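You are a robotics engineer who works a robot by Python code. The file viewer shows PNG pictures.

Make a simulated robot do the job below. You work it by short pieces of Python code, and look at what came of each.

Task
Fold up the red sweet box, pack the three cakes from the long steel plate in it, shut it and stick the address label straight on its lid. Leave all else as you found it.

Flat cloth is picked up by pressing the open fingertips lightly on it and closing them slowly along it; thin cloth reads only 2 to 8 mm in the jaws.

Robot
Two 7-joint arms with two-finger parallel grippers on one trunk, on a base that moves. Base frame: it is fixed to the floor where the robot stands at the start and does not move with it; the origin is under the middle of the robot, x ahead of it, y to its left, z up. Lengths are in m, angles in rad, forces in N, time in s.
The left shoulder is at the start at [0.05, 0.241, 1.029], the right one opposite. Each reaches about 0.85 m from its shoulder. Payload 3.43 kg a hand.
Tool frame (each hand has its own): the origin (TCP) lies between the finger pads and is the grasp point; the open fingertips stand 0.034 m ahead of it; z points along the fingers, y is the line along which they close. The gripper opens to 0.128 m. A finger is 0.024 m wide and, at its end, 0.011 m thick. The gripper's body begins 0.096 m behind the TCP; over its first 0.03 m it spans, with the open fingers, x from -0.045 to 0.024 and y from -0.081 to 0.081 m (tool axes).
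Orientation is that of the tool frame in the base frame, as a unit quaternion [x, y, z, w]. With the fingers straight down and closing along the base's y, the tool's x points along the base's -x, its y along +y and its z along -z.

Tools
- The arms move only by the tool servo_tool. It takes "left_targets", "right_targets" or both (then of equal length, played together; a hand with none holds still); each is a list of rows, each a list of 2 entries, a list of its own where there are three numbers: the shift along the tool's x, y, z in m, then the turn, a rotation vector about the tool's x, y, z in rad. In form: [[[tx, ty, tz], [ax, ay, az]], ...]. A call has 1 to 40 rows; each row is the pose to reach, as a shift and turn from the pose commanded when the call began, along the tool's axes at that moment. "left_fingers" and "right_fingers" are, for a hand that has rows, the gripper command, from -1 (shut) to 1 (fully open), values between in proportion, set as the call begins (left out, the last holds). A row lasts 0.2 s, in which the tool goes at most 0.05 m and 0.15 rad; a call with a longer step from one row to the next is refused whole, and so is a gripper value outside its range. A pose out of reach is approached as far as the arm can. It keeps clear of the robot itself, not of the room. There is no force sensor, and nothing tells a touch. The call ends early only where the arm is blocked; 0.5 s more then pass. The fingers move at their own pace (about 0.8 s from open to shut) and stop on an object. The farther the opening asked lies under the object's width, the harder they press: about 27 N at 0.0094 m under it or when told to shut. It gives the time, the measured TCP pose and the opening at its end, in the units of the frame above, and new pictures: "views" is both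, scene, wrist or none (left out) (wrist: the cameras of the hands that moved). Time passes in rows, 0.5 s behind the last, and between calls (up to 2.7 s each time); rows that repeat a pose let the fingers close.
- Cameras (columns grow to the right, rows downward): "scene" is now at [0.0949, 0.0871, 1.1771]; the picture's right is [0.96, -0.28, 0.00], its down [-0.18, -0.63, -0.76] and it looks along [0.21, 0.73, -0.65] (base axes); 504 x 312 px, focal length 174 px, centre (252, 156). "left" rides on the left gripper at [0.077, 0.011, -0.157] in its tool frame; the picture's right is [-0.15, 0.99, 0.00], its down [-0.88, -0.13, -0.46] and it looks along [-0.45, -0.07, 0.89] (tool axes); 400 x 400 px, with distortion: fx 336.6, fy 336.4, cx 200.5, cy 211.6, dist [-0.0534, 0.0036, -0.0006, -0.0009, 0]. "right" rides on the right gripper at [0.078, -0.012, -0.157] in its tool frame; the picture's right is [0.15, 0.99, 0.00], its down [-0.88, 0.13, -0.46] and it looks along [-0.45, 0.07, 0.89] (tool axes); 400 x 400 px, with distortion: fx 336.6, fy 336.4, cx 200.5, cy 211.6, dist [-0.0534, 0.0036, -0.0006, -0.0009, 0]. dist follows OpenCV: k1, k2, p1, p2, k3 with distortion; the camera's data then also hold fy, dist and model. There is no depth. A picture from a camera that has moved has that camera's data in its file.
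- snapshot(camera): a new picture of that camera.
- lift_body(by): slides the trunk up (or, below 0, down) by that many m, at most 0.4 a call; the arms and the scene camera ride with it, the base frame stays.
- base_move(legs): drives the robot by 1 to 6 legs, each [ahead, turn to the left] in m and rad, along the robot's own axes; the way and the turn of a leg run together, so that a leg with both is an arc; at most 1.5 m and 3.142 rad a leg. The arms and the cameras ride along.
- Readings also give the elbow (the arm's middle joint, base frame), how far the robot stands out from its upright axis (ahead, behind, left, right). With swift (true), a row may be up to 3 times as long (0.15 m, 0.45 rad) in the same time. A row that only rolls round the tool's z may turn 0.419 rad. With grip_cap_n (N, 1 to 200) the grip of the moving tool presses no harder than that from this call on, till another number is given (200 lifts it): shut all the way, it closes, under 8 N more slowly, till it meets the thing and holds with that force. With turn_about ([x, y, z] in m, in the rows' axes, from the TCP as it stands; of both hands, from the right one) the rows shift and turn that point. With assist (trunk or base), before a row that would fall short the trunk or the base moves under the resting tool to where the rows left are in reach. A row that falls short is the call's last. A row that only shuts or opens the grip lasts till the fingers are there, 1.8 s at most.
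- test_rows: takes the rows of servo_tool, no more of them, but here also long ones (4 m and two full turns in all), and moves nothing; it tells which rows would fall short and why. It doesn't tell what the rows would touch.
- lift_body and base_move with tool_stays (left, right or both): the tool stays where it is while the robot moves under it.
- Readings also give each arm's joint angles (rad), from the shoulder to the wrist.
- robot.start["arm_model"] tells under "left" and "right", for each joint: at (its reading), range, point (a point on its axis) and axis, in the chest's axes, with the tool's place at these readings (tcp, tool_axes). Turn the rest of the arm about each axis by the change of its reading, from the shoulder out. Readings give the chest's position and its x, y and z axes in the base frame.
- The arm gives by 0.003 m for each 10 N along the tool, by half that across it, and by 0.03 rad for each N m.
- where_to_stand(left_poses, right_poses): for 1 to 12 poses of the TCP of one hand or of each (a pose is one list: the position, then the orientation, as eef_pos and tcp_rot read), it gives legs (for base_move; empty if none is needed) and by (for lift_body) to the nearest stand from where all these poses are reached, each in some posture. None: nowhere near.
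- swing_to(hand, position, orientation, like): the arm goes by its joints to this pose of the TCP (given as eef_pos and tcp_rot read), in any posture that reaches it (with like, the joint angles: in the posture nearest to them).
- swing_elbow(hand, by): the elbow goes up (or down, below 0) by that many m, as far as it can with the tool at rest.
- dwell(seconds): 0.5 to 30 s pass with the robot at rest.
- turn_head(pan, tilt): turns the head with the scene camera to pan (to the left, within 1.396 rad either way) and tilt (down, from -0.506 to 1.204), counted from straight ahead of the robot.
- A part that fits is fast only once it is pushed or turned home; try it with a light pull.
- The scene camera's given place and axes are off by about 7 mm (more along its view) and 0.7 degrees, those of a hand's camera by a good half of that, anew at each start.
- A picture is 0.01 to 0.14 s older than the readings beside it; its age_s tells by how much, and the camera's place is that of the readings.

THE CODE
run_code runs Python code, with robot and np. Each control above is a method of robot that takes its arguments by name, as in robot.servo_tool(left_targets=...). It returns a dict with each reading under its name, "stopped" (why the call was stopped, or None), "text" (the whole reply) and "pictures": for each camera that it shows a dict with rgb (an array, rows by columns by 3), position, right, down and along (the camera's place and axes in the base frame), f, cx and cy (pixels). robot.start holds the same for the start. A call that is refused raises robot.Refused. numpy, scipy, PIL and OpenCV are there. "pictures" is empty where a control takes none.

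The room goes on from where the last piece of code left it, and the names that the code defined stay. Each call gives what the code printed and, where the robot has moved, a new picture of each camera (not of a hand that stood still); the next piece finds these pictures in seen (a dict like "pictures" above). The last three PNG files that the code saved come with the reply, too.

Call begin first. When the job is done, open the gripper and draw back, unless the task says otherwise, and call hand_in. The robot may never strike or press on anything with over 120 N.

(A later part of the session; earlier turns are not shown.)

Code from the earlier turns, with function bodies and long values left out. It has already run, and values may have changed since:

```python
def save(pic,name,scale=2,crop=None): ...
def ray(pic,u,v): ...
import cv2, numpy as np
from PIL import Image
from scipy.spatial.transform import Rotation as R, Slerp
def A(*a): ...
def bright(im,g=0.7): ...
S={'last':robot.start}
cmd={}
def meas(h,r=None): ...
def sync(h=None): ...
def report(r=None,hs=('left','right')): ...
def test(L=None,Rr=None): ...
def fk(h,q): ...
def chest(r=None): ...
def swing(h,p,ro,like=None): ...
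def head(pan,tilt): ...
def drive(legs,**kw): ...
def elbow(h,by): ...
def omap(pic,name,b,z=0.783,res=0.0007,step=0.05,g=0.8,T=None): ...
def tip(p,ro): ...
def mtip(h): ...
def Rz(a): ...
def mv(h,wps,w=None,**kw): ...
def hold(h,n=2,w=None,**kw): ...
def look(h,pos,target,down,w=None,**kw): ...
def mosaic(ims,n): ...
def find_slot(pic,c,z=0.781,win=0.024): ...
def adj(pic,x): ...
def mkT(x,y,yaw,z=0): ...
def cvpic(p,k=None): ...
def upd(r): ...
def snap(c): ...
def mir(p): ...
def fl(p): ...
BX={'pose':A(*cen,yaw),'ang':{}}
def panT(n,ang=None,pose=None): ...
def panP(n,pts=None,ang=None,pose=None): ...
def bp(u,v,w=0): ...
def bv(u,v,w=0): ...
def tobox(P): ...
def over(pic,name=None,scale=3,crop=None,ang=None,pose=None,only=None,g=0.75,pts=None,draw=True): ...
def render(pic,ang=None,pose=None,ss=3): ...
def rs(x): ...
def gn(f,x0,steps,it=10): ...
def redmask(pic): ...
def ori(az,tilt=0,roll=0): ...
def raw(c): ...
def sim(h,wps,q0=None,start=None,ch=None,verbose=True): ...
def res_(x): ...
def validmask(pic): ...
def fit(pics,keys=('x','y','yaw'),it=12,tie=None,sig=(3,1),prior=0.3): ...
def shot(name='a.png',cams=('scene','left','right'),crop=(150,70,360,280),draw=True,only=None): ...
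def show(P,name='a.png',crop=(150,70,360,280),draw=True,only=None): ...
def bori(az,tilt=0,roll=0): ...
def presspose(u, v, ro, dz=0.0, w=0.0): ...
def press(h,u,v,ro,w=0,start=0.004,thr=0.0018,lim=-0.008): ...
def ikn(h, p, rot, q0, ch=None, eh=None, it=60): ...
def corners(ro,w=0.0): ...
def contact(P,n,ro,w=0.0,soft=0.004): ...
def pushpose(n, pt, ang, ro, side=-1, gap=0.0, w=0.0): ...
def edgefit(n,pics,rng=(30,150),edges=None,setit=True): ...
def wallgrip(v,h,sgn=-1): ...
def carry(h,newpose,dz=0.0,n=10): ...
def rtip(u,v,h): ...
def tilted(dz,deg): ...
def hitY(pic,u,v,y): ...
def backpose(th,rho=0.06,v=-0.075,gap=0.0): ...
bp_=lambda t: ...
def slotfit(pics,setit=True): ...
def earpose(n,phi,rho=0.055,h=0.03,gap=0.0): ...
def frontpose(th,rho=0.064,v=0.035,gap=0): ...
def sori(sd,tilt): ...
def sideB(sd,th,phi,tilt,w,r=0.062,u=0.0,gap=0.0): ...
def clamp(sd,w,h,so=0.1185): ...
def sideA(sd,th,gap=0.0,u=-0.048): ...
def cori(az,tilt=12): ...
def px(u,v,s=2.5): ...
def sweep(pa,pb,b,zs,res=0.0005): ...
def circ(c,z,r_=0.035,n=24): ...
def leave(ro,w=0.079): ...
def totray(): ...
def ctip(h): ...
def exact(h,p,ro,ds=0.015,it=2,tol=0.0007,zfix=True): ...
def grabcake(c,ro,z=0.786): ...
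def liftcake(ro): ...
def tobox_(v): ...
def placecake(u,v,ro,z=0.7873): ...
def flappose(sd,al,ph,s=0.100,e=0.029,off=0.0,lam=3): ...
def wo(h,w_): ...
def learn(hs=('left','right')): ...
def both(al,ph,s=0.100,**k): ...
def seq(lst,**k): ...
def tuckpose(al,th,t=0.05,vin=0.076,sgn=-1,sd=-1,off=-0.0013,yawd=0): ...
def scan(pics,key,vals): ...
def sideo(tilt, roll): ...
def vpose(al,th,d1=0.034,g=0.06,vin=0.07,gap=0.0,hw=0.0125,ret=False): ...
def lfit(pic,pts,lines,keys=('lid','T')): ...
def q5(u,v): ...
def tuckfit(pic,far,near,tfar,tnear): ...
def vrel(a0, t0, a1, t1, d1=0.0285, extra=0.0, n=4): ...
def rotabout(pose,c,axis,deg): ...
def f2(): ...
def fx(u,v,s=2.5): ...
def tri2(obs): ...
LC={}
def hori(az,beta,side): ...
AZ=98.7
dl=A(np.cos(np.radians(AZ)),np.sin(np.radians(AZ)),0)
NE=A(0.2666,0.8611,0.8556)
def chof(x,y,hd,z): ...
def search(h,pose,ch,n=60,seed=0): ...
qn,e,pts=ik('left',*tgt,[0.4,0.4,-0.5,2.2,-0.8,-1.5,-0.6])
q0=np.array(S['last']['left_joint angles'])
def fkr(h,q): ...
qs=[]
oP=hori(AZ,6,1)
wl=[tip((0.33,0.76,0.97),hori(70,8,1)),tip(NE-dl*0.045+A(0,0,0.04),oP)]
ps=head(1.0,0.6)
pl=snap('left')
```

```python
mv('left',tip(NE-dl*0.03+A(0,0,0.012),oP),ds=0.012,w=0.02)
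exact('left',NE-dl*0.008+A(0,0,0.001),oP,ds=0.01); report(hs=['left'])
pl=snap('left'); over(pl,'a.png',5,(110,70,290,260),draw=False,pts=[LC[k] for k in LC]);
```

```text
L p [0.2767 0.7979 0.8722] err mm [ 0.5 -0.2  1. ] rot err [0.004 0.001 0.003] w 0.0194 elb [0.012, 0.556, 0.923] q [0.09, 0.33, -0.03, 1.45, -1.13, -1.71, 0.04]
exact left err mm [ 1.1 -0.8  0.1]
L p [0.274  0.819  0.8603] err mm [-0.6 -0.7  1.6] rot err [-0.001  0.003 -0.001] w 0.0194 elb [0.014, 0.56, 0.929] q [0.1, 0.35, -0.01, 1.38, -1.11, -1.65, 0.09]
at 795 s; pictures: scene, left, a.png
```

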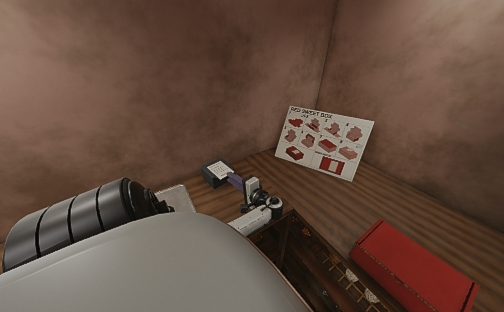

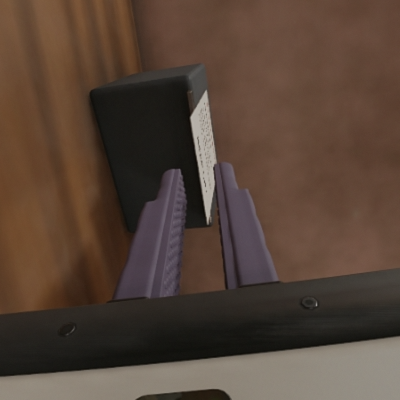

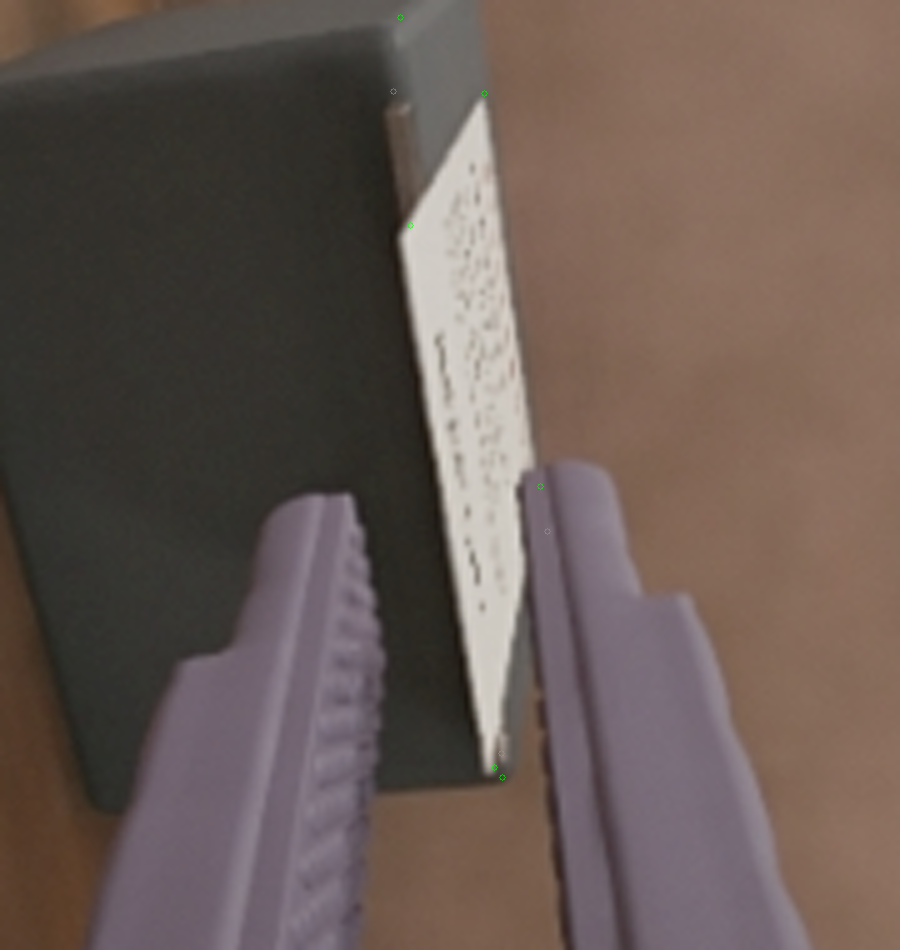

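```python
oP=hori(AZ,4,1)
G=NE+dl*0.0175; G[2]=0.8548
exact('left',G,oP,ds=0.008); pa=snap('left')
hold('left',1,w=0.006,quiet=True); r=hold('left',1,w=0.0,grip_cap_n=15); r=hold('left',2,views='wrist'); pb=r['pictures']['left']
GP=meas('left'); print(mtip('left'))
Image.fromarray(np.hstack([over(p,None,4,(110,70,290,270),draw=False,pts=[LC[k] for k in LC]) for p in (pa,pb)])).save('a.png')
```

```text
exact left err mm [0.9 0.2 0.1]
L p [0.2685 0.8447 0.8587] err mm [-0.7  0.   1.7] rot err [0.004 0.003 0.001] w 0.0002 elb [0.012, 0.572, 0.932] q [0.1, 0.39, 0.0, 1.31, -1.11, -1.61, 0.14]
L p [0.2685 0.8447 0.8587] err mm [-0.7  0.   1.7] rot err [0.004 0.003 0.001] w 0.0002 elb [0.012, 0.572, 0.932] q [0.1, 0.39, 0.0, 1.31, -1.11, -1.61, 0.14]
[0.2633 0.8782 0.8565]
at 804 s; pictures: scene, left, a.png
```

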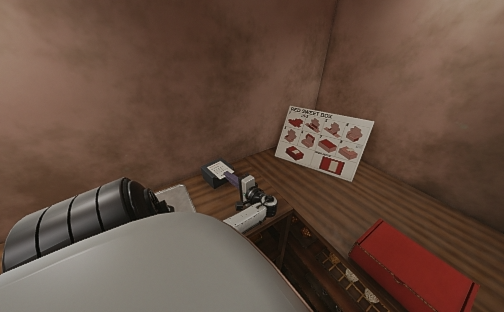

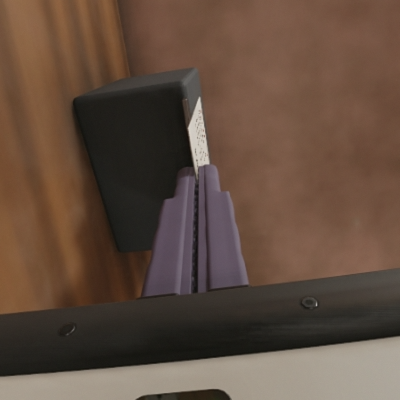

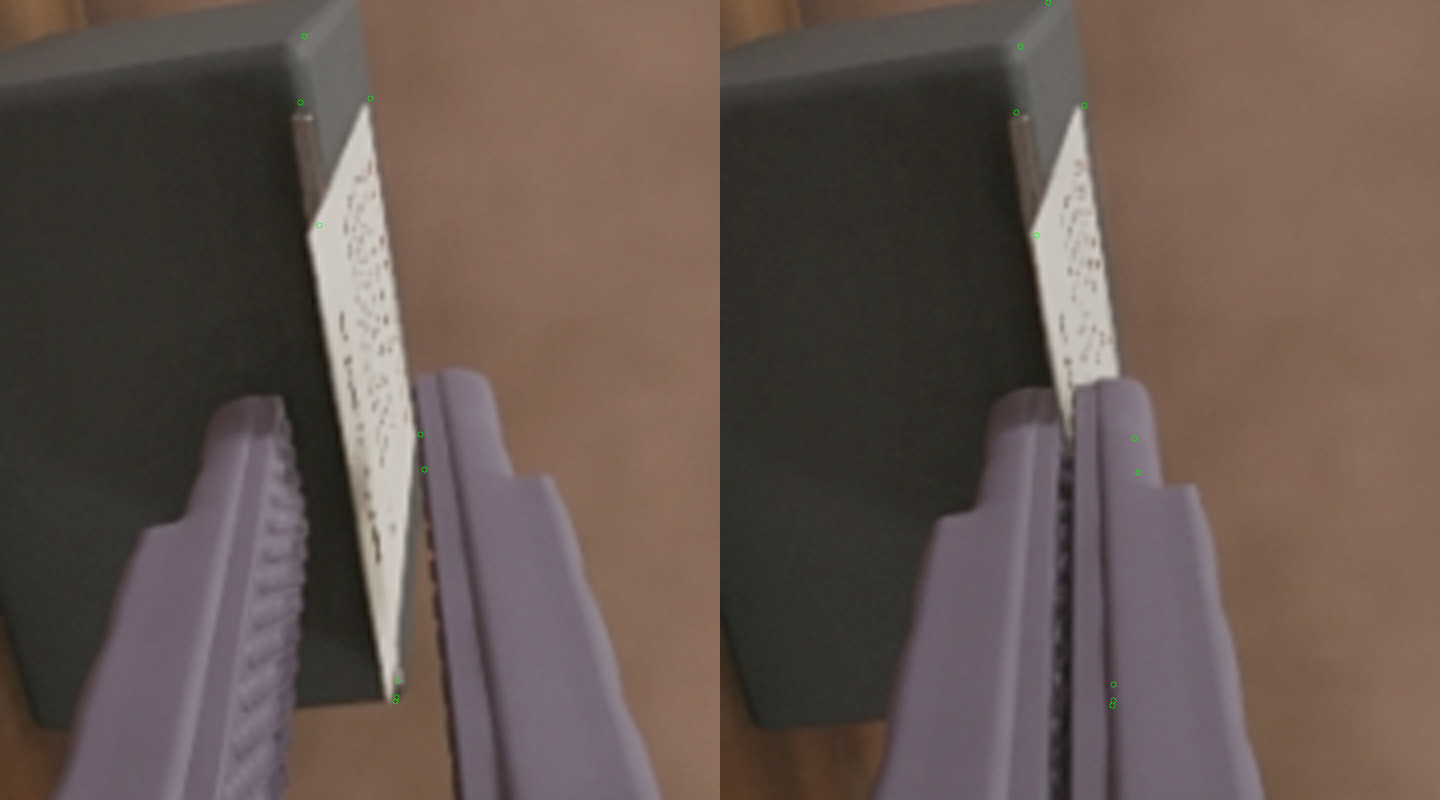

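```python
ims=[]
c_,rc=cmd['left']
for dz in (0.005,0.012):
    mv('left',(c_+A(0,0,dz)-dl*dz*0.15,rc),ds=0.003); ims.append(over(snap('left'),None,4,(110,60,290,260),draw=False,pts=[LC[k] for k in LC]))
Image.fromarray(np.hstack(ims)).save('a.png')
```

```text
L p [0.2683 0.8434 0.8616] err mm [-1.  -0.5 -0.4] rot err [0.002 0.005 0.003] w 0.0001 elb [0.013, 0.573, 0.931] q [0.09, 0.39, 0.01, 1.34, -1.11, -1.61, 0.12]
L p [0.2688 0.8421 0.8702] err mm [-0.7 -0.8  1.2] rot err [-0.003  0.004 -0.002] w 0.0001 elb [0.01, 0.574, 0.93] q [0.09, 0.39, 0.01, 1.37, -1.1, -1.62, 0.09]
at 805 s; pictures: scene, left, a.png
```

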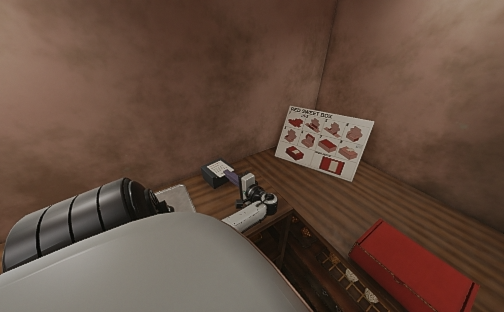

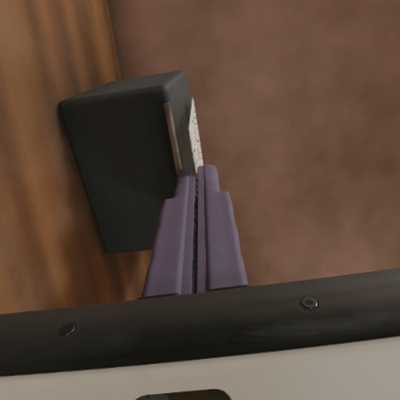

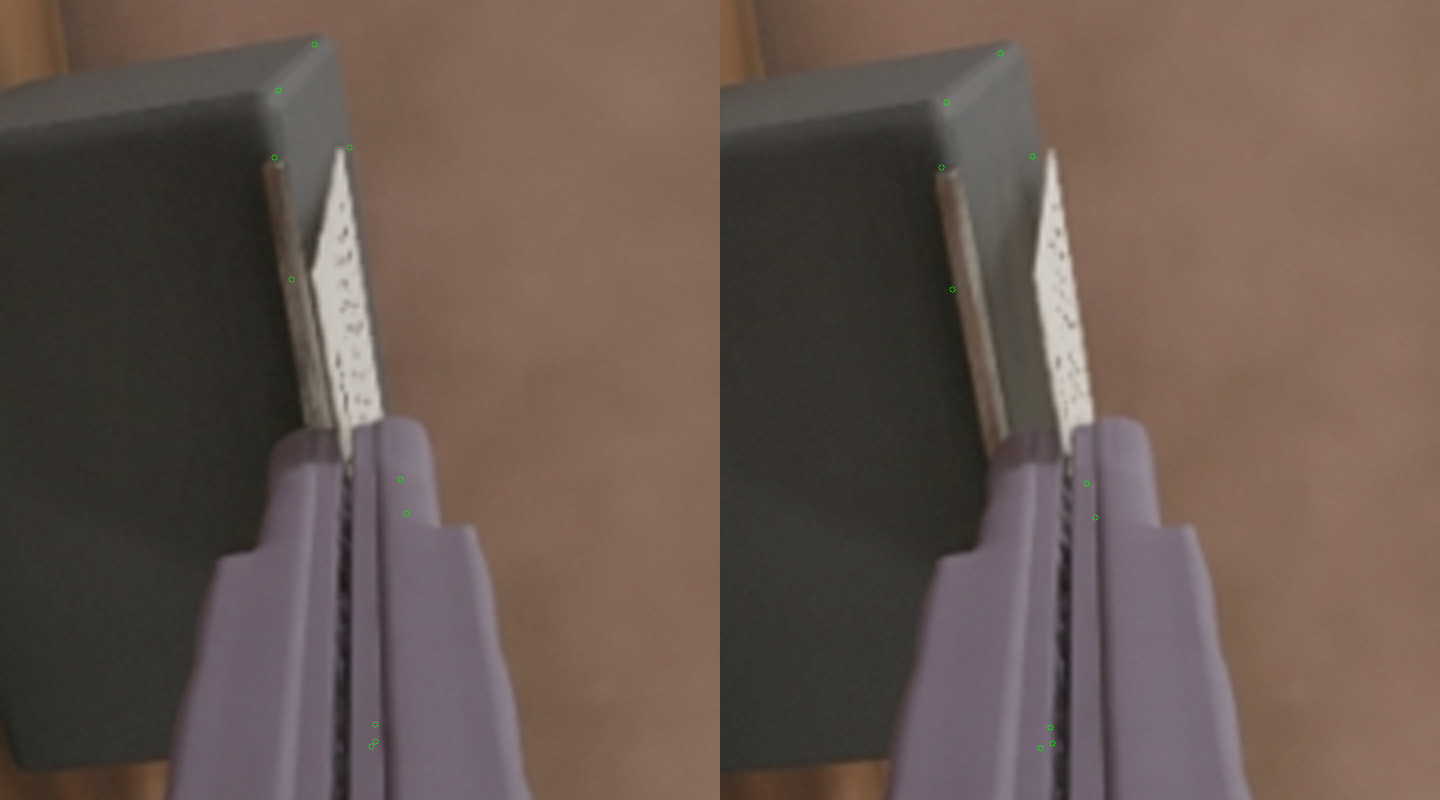

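```python
wl=[tip(G+A(0,0,0.05)-dl*0.01,oP),tip((0.30,0.80,0.94),hori(80,6,1)),tip((0.42,0.60,0.95),hori(42,8,1)),tip((0.47,0.40,0.95),hori(12,10,1)),tip(bp(-0.04,-0.02,0.135),hori(0.5,10,1))]
sim('left',wl); test(L=wl)
mv('left',wl[:1],ds=0.015,quiet=True); pa=snap('left')
mv('left',wl[1:],ds=0.035,da=0.1)
head(0,0.75); P=shot('a.png',crop=(170,100,330,220)); save(pa,'b.png',1.5)
```

```text
sim l [ 0.08  0.41  0.02  1.51 -1.1  -1.67 -0.02] err 0.0000 min|q6| 1.65 elb [0.01 0.58 0.93] wr [0.31 0.6  0.92]
  sim l [-0.09  0.43 -0.06  1.9  -1.04 -1.6  -0.18] err 0.0000 min|q6| 1.60 elb [-0.04  0.58  0.93] wr [0.25 0.54 0.97]
  sim l [-0.05  0.41 -0.41  2.08 -1.   -1.34 -0.31] err 0.0000 min|q6| 1.34 elb [-0.03  0.57  0.93] wr [0.22 0.42 0.99]
  sim l [ 0.07  0.35 -0.69  2.07 -0.87 -1.11 -0.45] err 0.0000 min|q6| 1.11 elb [0.   0.55 0.92] wr [0.21 0.34 1.  ]
  sim l [ 0.2   0.07 -0.9   1.73 -1.   -1.01 -0.39] err 0.0000 min|q6| 1.01 elb [0.04 0.46 0.91] wr [0.22 0.23 0.96]
every row is in reach
L p [0.455  0.2299 0.9236] err mm [-0.3  0.3  0.9] rot err [ 0.001 -0.006  0.002] w 0.0001 elb [0.035, 0.46, 0.913] q [0.19, 0.06, -0.88, 1.73, -1.01, -1.0, -0.4]
at 813 s; pictures: scene, left, a.png, w_a.png, b.png
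```

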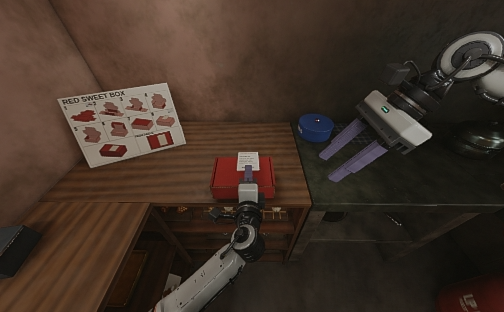

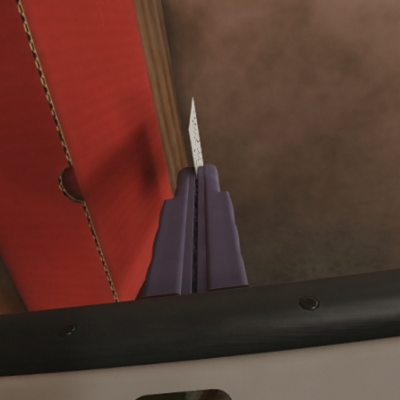

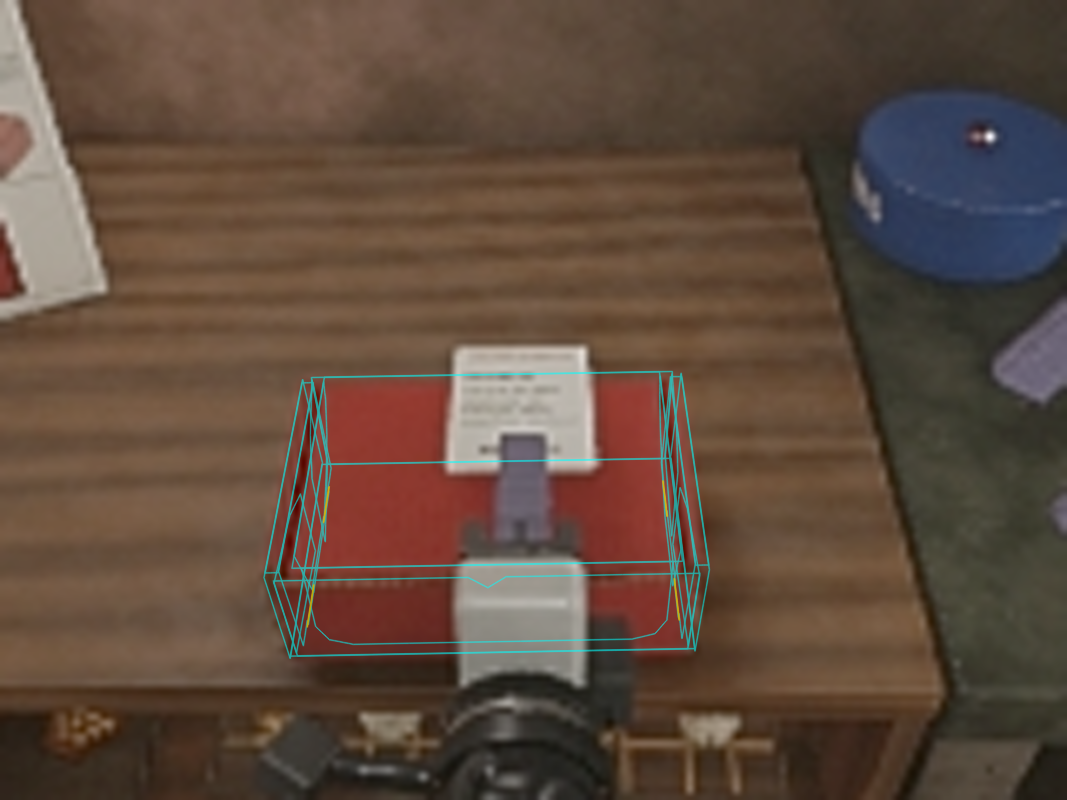

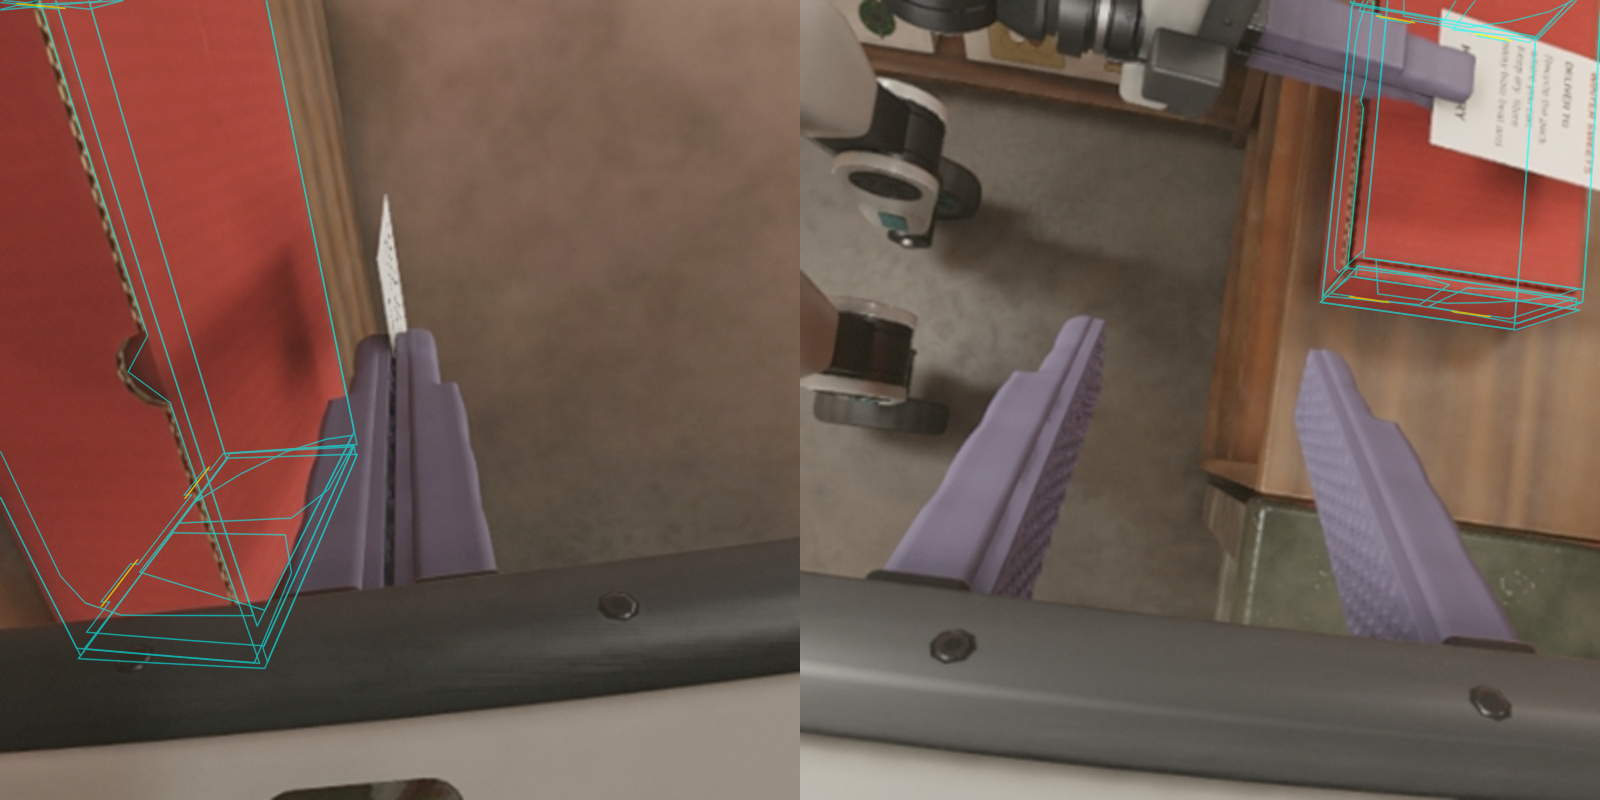

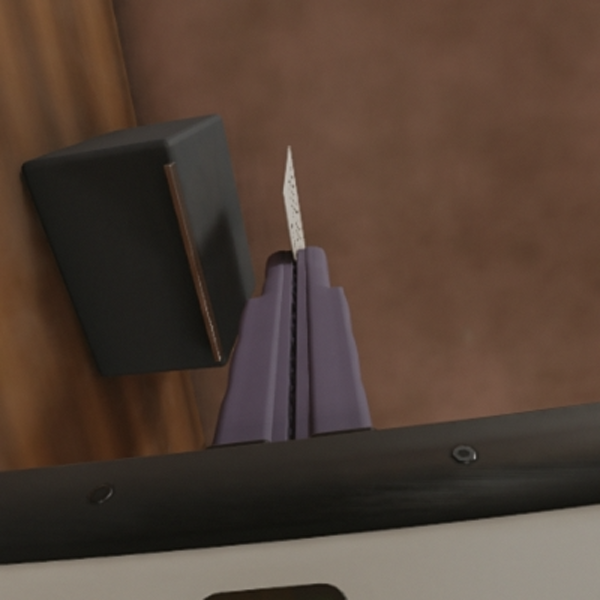

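```python
drive([[0.055,0]],tool_stays='left'); sync()
wr=[tip((0.50,0.08,1.0),ori(90,28)),tip((0.53,0.155,0.945),ori(90,28))]
sim('right',wr); mv('right',wr,w=0.128)
pr=hold('right',1,views='wrist',quiet=True)['pictures']['right']; over(pr,'a.png',2.5,only=['lid','sL','sR','F']); report(hs=['left'])
```

```text
base [-0.0403  0.2109  0.006 ] None
  sim r [ 1.56  0.74 -1.49  1.4  -1.2   1.35 -0.93] err 0.0000 min|q6| 1.35 elb [ 0.25 -0.22  1.22] wr [ 0.5  -0.05  1.24]
  sim r [ 1.49  0.5  -1.53  1.21 -1.26  1.24 -0.92] err 0.0000 min|q6| 1.24 elb [ 0.29 -0.15  1.19] wr [0.53 0.03 1.18]
R p [0.5322 0.1383 0.9741] err mm [ 2.2 -0.7 -0.9] rot err [0.003 0.002 0.003] w 0.1279 elb [0.294, -0.15, 1.187] q [1.47, 0.48, -1.5, 1.18, -1.27, 1.25, -0.94]
L p [0.4564 0.2298 0.9226] err mm [-0.4 -0.   0.1] rot err [-0.003 -0.    -0.   ] w 0.0001 elb [0.053, 0.469, 0.907] q [0.11, 0.09, -0.93, 1.83, -1.06, -1.05, -0.4]
at 817 s; pictures: scene, right, a.png
```

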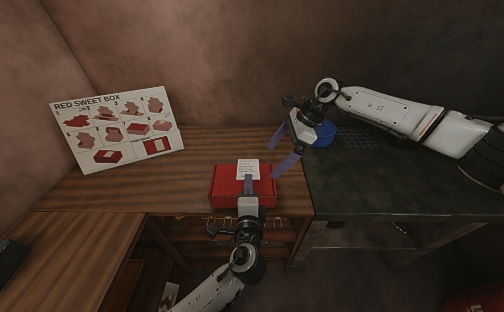

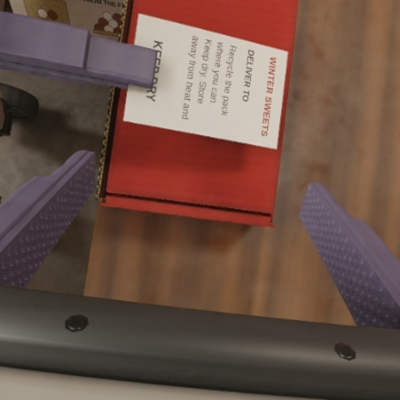

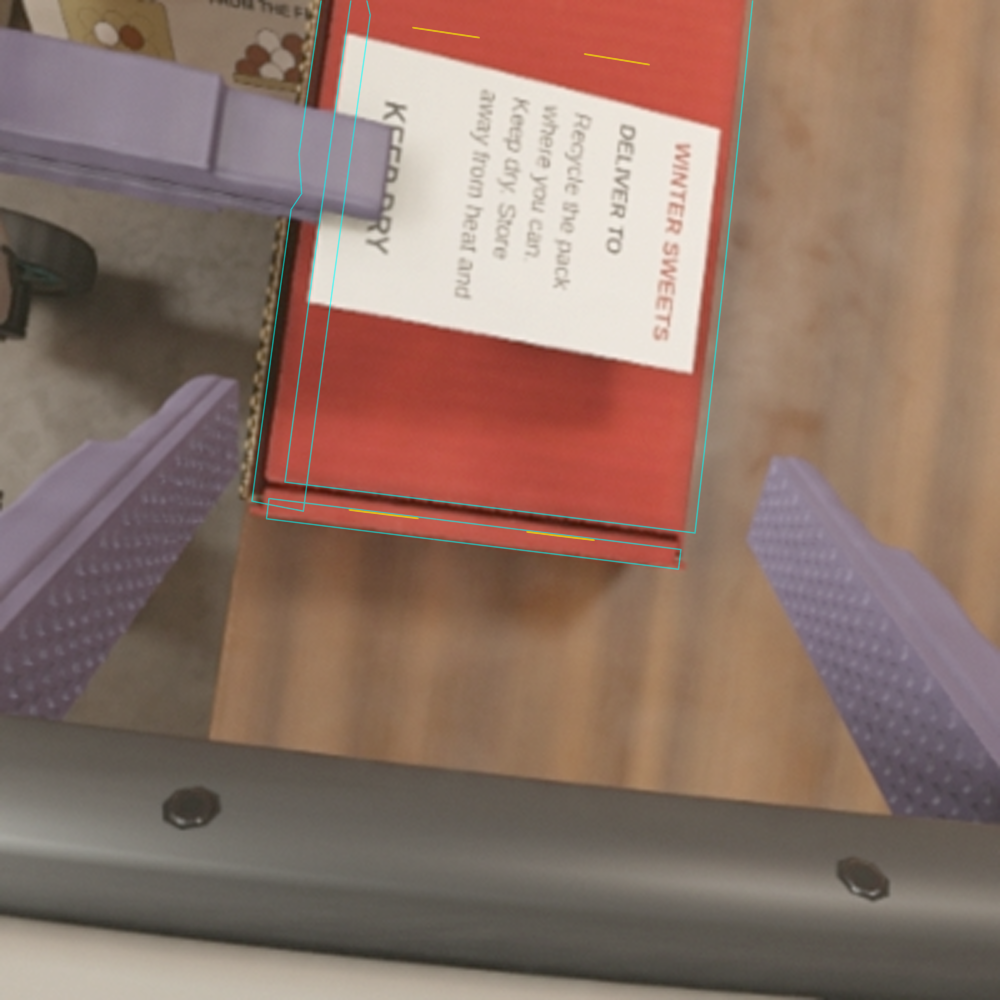

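```python
mv('right',tip((0.53,0.215,0.985),ori(90,30)))
pr=hold('right',1,views='wrist',quiet=True)['pictures']['right']
def labcorners(pic,plane_p,plane_n):
    im=pic['rgb'].astype(float); m=((im[...,2]>0.8*im[...,0])&(im[...,1]>0.9*im[...,0])&(im[...,1]>im[...,2])&(im.mean(2)>0.62*np.percentile(im.mean(2),99))).astype(np.uint8)
    m=cv2.morphologyEx(m,cv2.MORPH_CLOSE,np.ones((7,7))); n,lb,st,_=cv2.connectedComponentsWithStats(m); k=1+np.argmax(st[1:,4])
    c=max(cv2.findContours((lb==k).astype(np.uint8),cv2.RETR_EXTERNAL,cv2.CHAIN_APPROX_NONE)[0],key=len)[:,0].astype(float)
    X=[]
    for u,v in c:
        o,d=ray(pic,u,v); X.append(o+d*((plane_p-o)@plane_n)/(d@plane_n))
    X=np.array(X); (cx,cy),(w_,h_),a=cv2.minAreaRect((X[:,:2]*1000).astype(np.float32))
    return X,(cx/1000,cy/1000,w_,h_,a)
lp,lr=meas('left')
X,rect=labcorners(pr,lp,lr.apply([0,1,0])); print(rect,X[:,2].min(),X[:,2].max())
b=(0.43,0.62,0.11,0.39)
omap(pr,'a.png',b,z=0.861,res=0.00025,step=0.02,g=0.9); save(pr,'b.png',2.5)
```

```text
R p [0.5323 0.1969 1.013 ] err mm [ 2.3 -1.1 -1.4] rot err [-0.002  0.001  0.003] w 0.1279 elb [0.308, -0.117, 1.208] q [1.55, 0.36, -1.51, 1.14, -1.23, 1.25, -0.85]
(0.5308748168945312, 0.2310906982421875, 111.2986831665039, 74.96308898925781, 0.604286253452301) 0.9000261969275589 0.9193118177908417
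at 818 s; pictures: scene, right, a.png, b.png
```

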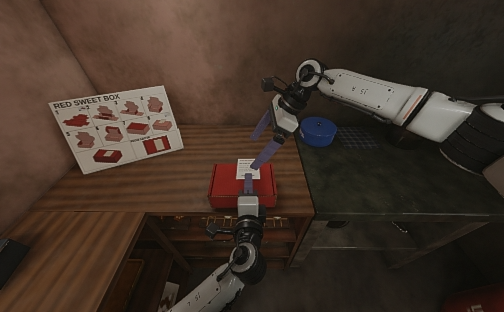

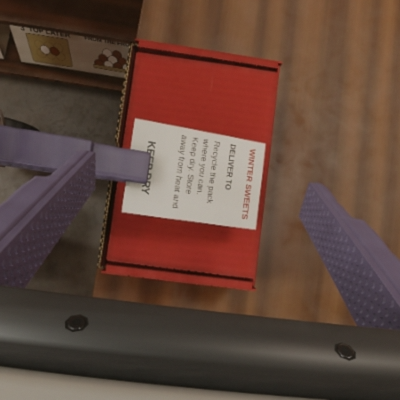

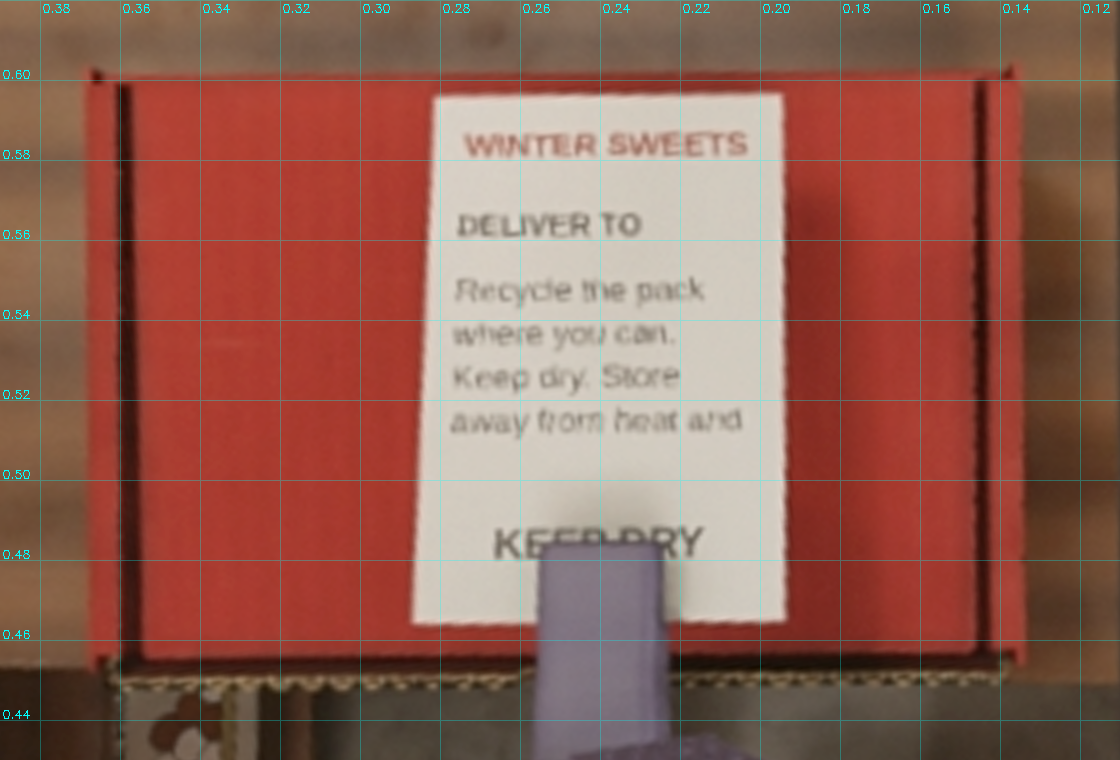

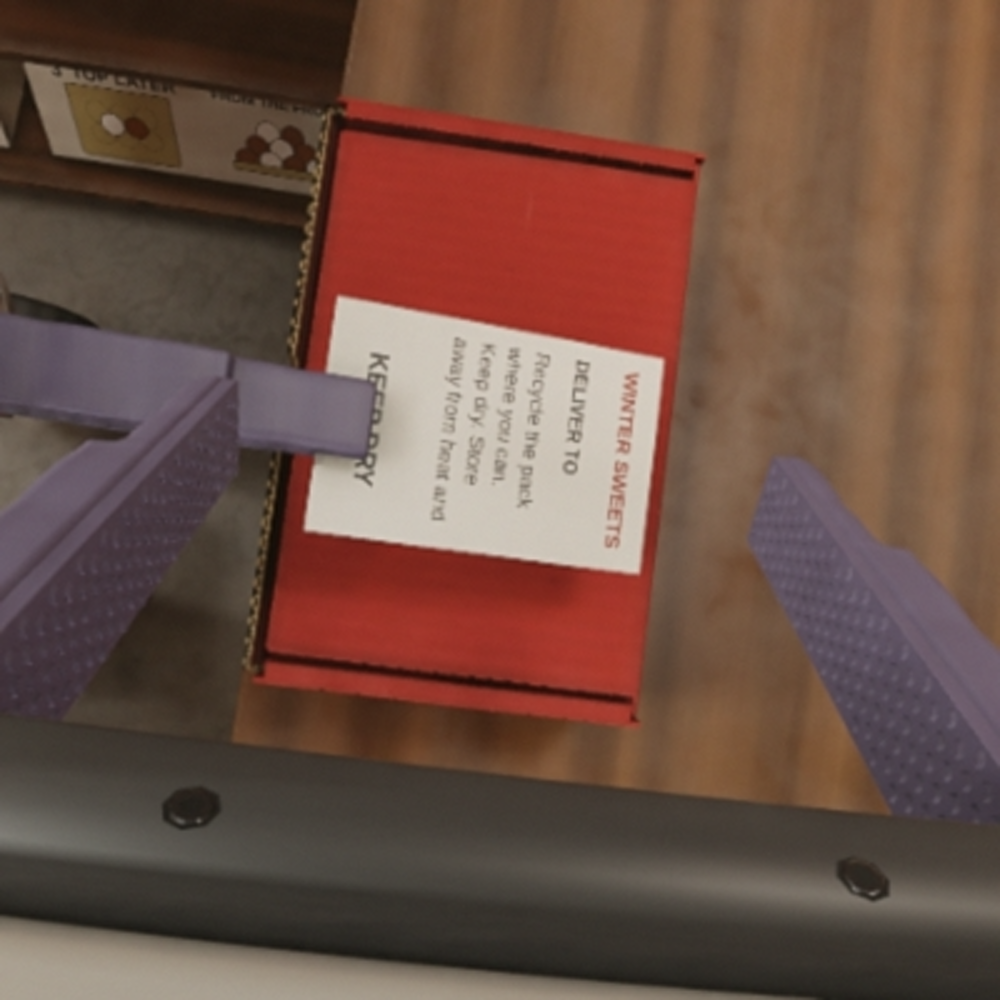

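```python
BX['pose']=A(0.5262,0.2511,0.008); BX['ang'].update(B=90,lid=91.5)
def labfit(pic):
    lp,lr=meas('left'); X,rect=labcorners(pic,lp,lr.apply([0,1,0])); return X,rect
c_,rc=cmd['left']; t0=ctip('left')
rn=Rz(np.radians(-0.12))*rc
mv('left',tip(t0+A(-0.0026,0.0002,-0.031),rn),ds=0.008)
pr=snap('right'); X,rect=labfit(pr); print(np.round(rect,4),X[:,2].min().round(4),X[:,0].max().round(4))
omap(pr,'a.png',b,z=0.861,res=0.00025,step=0.02,g=0.9)
pl=snap('left'); lp,lr=meas('left'); tp=mtip('left')
pts=[tp+lr.apply([sx*0.038,0,sz]) for sx in (1,-1) for sz in (0.0965,-0.0175)]
over(pl,'b.png',5,(110,60,290,260),draw=False,pts=pts+[(0.584,y,0.8613) for y in (0.269,0.25,0.231)]);
```

```text
L p [0.4527 0.2318 0.8915] err mm [-1.5  1.7  0. ] rot err [-0.003 -0.     0.002] w 0.0001 elb [0.045, 0.472, 0.904] q [0.09, 0.1, -0.94, 1.76, -1.13, -1.01, -0.3]
[  0.5274   0.2325 111.8188  75.3628   0.542 ] 0.8688 0.5836
at 819 s; pictures: scene, left, a.png, b.png
```

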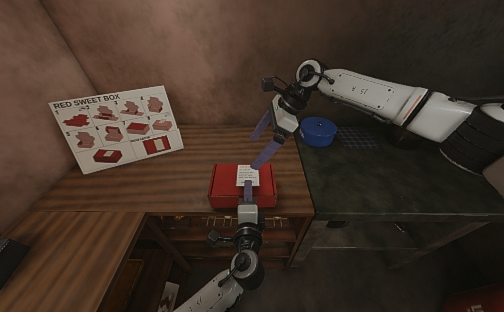

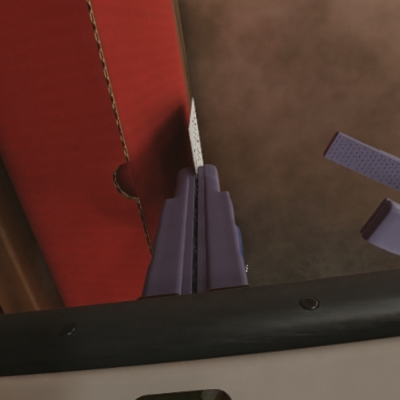

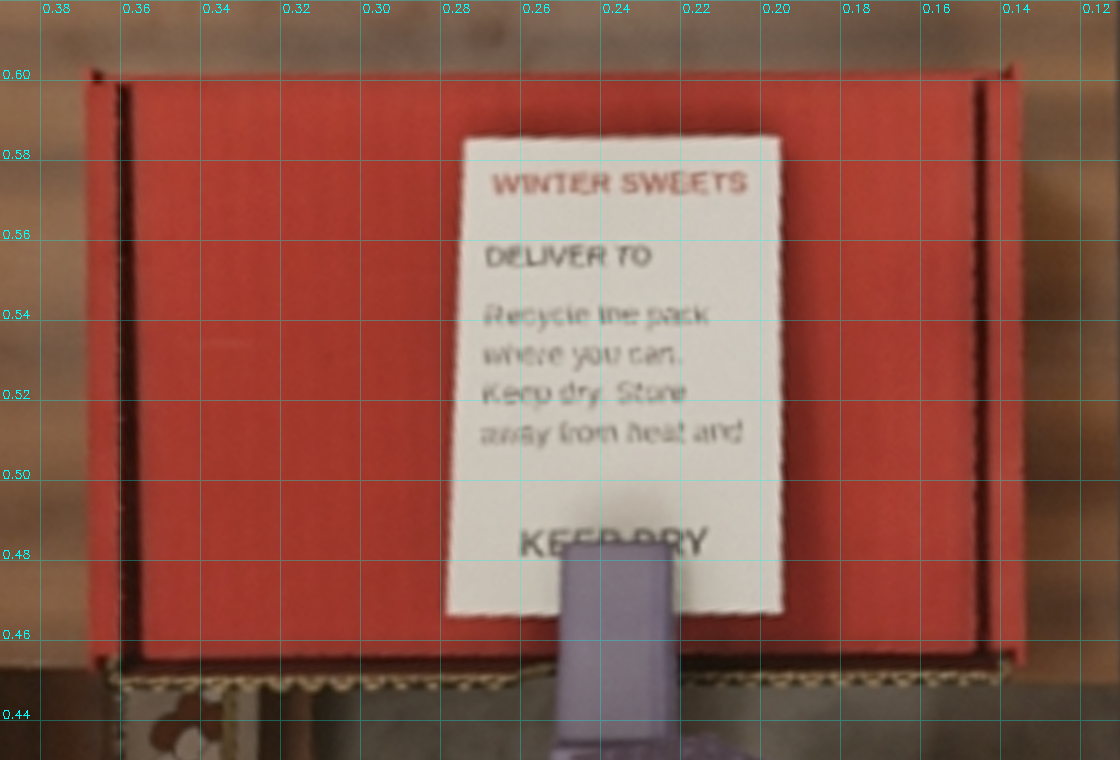

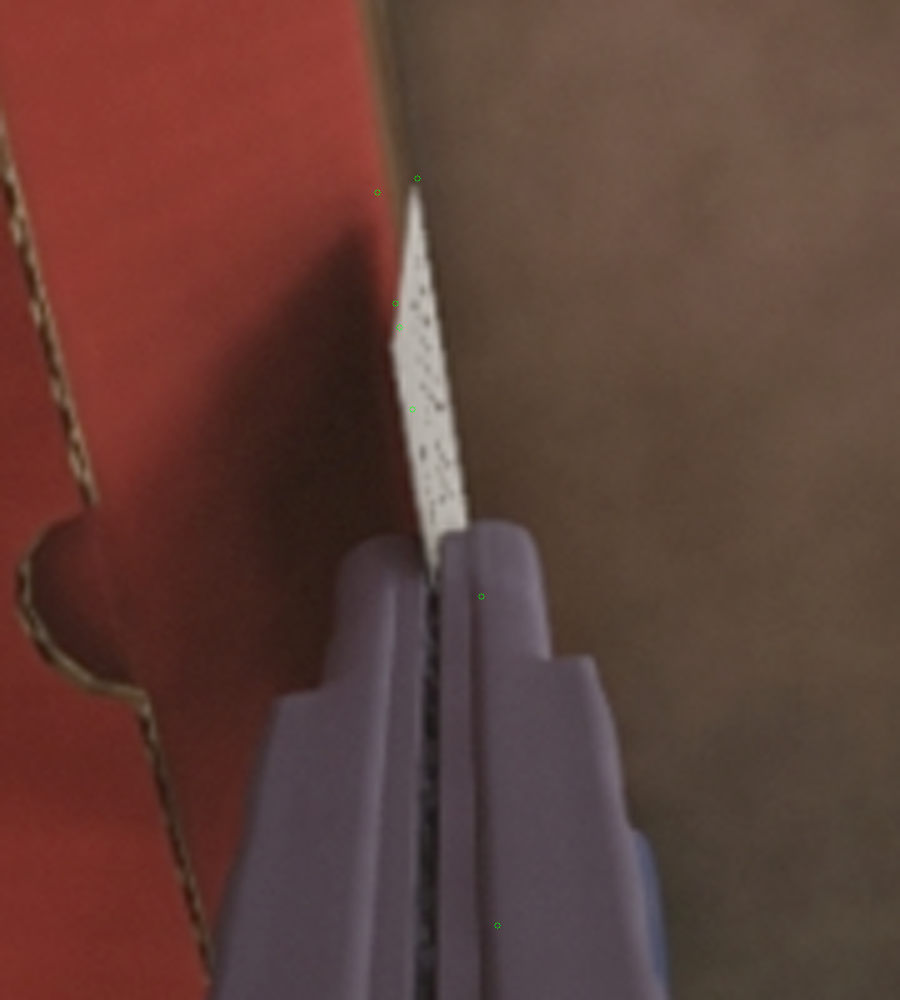

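```python
ims=[]
t0=ctip('left'); rn=cmd['left'][1]
for dz in (0.0045,0.0075):
    mv('left',tip(t0+A(0.0002,-0.0014,-dz),rn),ds=0.003); pl=snap('left'); lp,lr=meas('left'); tp=mtip('left')
    far=tp+lr.apply([0,0,0.0965]); print('far edge',far.round(4),'tip',tp.round(4))
    ims.append(over(pl,None,6,(140,70,240,210),draw=False))
pr=snap('right'); X,rect=labfit(pr); print(np.round(rect,4),X[:,2].min().round(4),X[:,0].max().round(4))
Image.fromarray(np.hstack(ims)).save('b.png'); omap(pr,'a.png',b,z=0.861,res=0.00025,step=0.02,g=0.9)
```

```text
L p [0.4543 0.2287 0.8864] err mm [-0.1  0.  -0.6] rot err [-0.003 -0.     0.002] w 0.0001 elb [0.045, 0.47, 0.905] q [0.1, 0.1, -0.94, 1.74, -1.14, -1.01, -0.28]
far edge [0.5829 0.2298 0.8641] tip [0.4878 0.229  0.8806]
L p [0.4552 0.2293 0.8833] err mm [ 0.7  0.6 -0.7] rot err [-0.003 -0.     0.002] w 0.0001 elb [0.045, 0.47, 0.902] q [0.09, 0.1, -0.95, 1.73, -1.15, -1.0, -0.27]
far edge [0.5837 0.2303 0.861 ] tip [0.4887 0.2296 0.8775]
[  0.5278   0.2308 111.2991  75.3883   0.5818] 0.861 0.5836
at 820 s; pictures: scene, left, b.png, a.png
```

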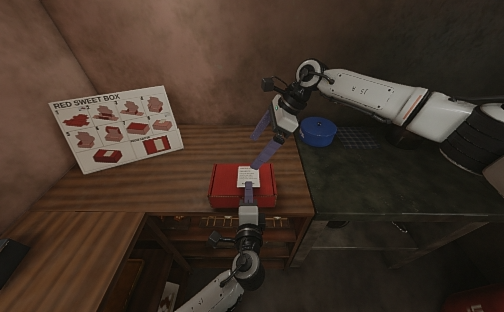

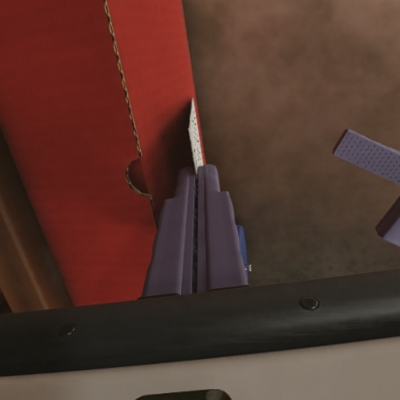

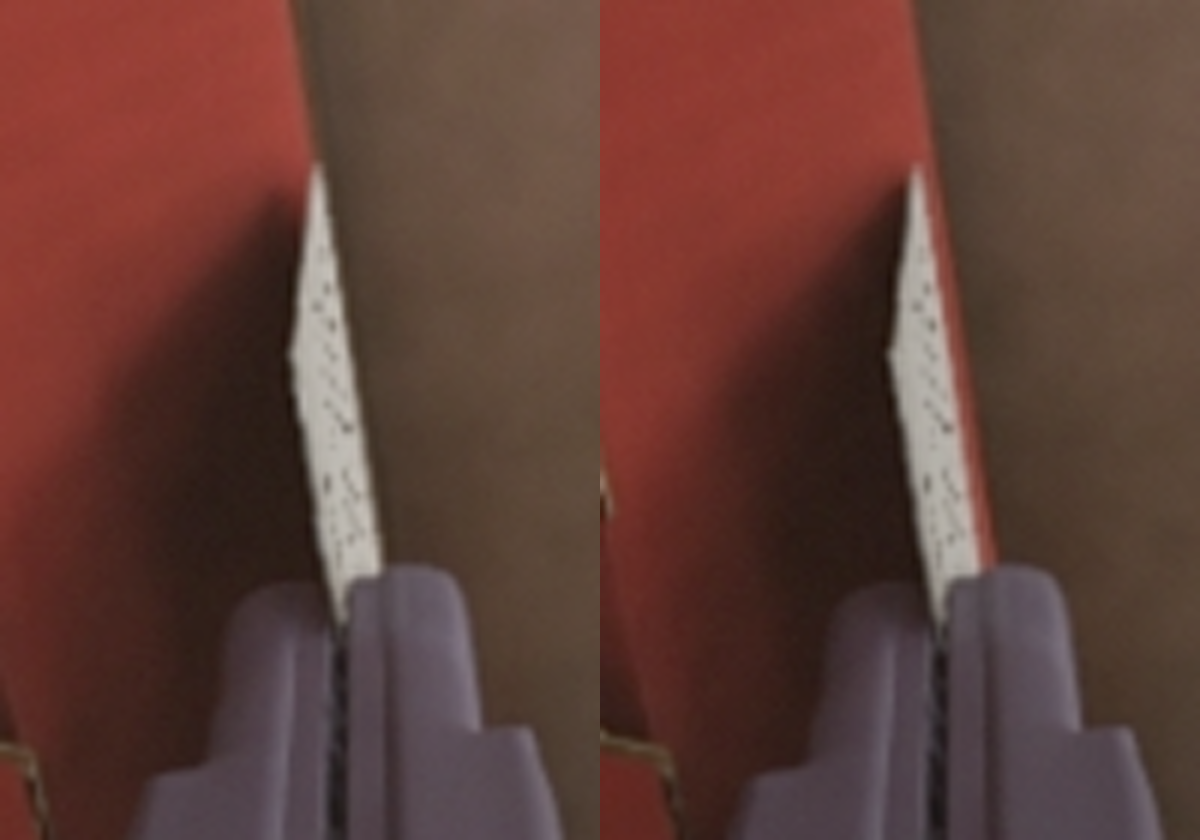

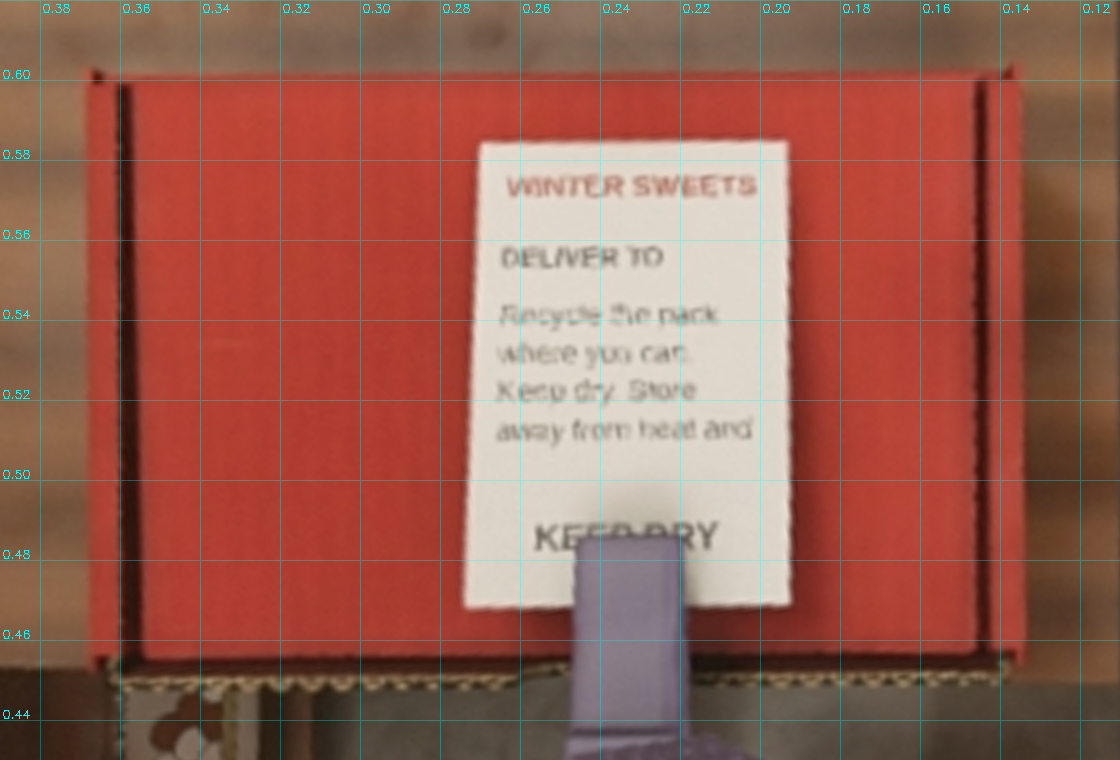

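```python
mv('left',(cmd['left'][0]+A(0,0,-0.0006),cmd['left'][1]),quiet=True)
lp,lr=meas('left'); tp=mtip('left'); nL=lr.apply([0,1,0]); far=tp+lr.apply([0,0,0.0965])
oH=ori(55,28)
def tipfor(C,ro,n=A(0,0,1)):
    cs=np.array([ro.apply([sx*0.0115,sy*0.0095,0]) for sx in (1,-1) for sy in (1,-1)]); h_=cs@n; lo=cs[h_<h_.min()+1e-4].mean(0); return C-lo
Ch=far-lr.apply([0,0,0.016]); print(Ch)
T_=tipfor(Ch,oH,nL)
wr=[tip(T_+A(0,0,0.06),oH)]; sim('right',wr+[tip(T_,oH)])
mv('right',wr,w=0.0,quiet=True); exact('right',T_+A(0,0,0.005),oH); report()
pl=snap('left'); pr=snap('right')
Image.fromarray(np.hstack([over(pl,None,5,(140,60,300,220),draw=False),over(pr,None,2,draw=False)])).save('a.png')
```

```text
[0.5676 0.2301 0.8628]
  sim r [ 1.55  0.29 -1.7   1.2  -1.51  0.96 -0.06] err 0.0000 min|q6| 0.96 elb [ 0.31 -0.09  1.2 ] wr [0.51 0.13 1.17]
  sim r [ 1.45  0.26 -1.73  1.14 -1.56  0.86 -0.08] err 0.0000 min|q6| 0.86 elb [ 0.31 -0.09  1.17] wr [0.51 0.13 1.11]
exact right err mm [ 0.  -0.  -0.5]
L p [0.4547 0.2292 0.8822] err mm [ 0.2  0.5 -1.2] rot err [-0.003 -0.     0.002] w 0.0001 elb [0.048, 0.47, 0.905] q [0.09, 0.1, -0.95, 1.72, -1.15, -1.0, -0.26]
R p [0.5721 0.2196 0.9027] err mm [ 0.6 -0.6 -0.9] rot err [0.005 0.    0.007] w 0.0001 elb [0.309, -0.091, 1.174] q [1.45, 0.27, -1.71, 1.15, -1.56, 0.88, -0.09]
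at 824 s; pictures: scene, right, a.png
```

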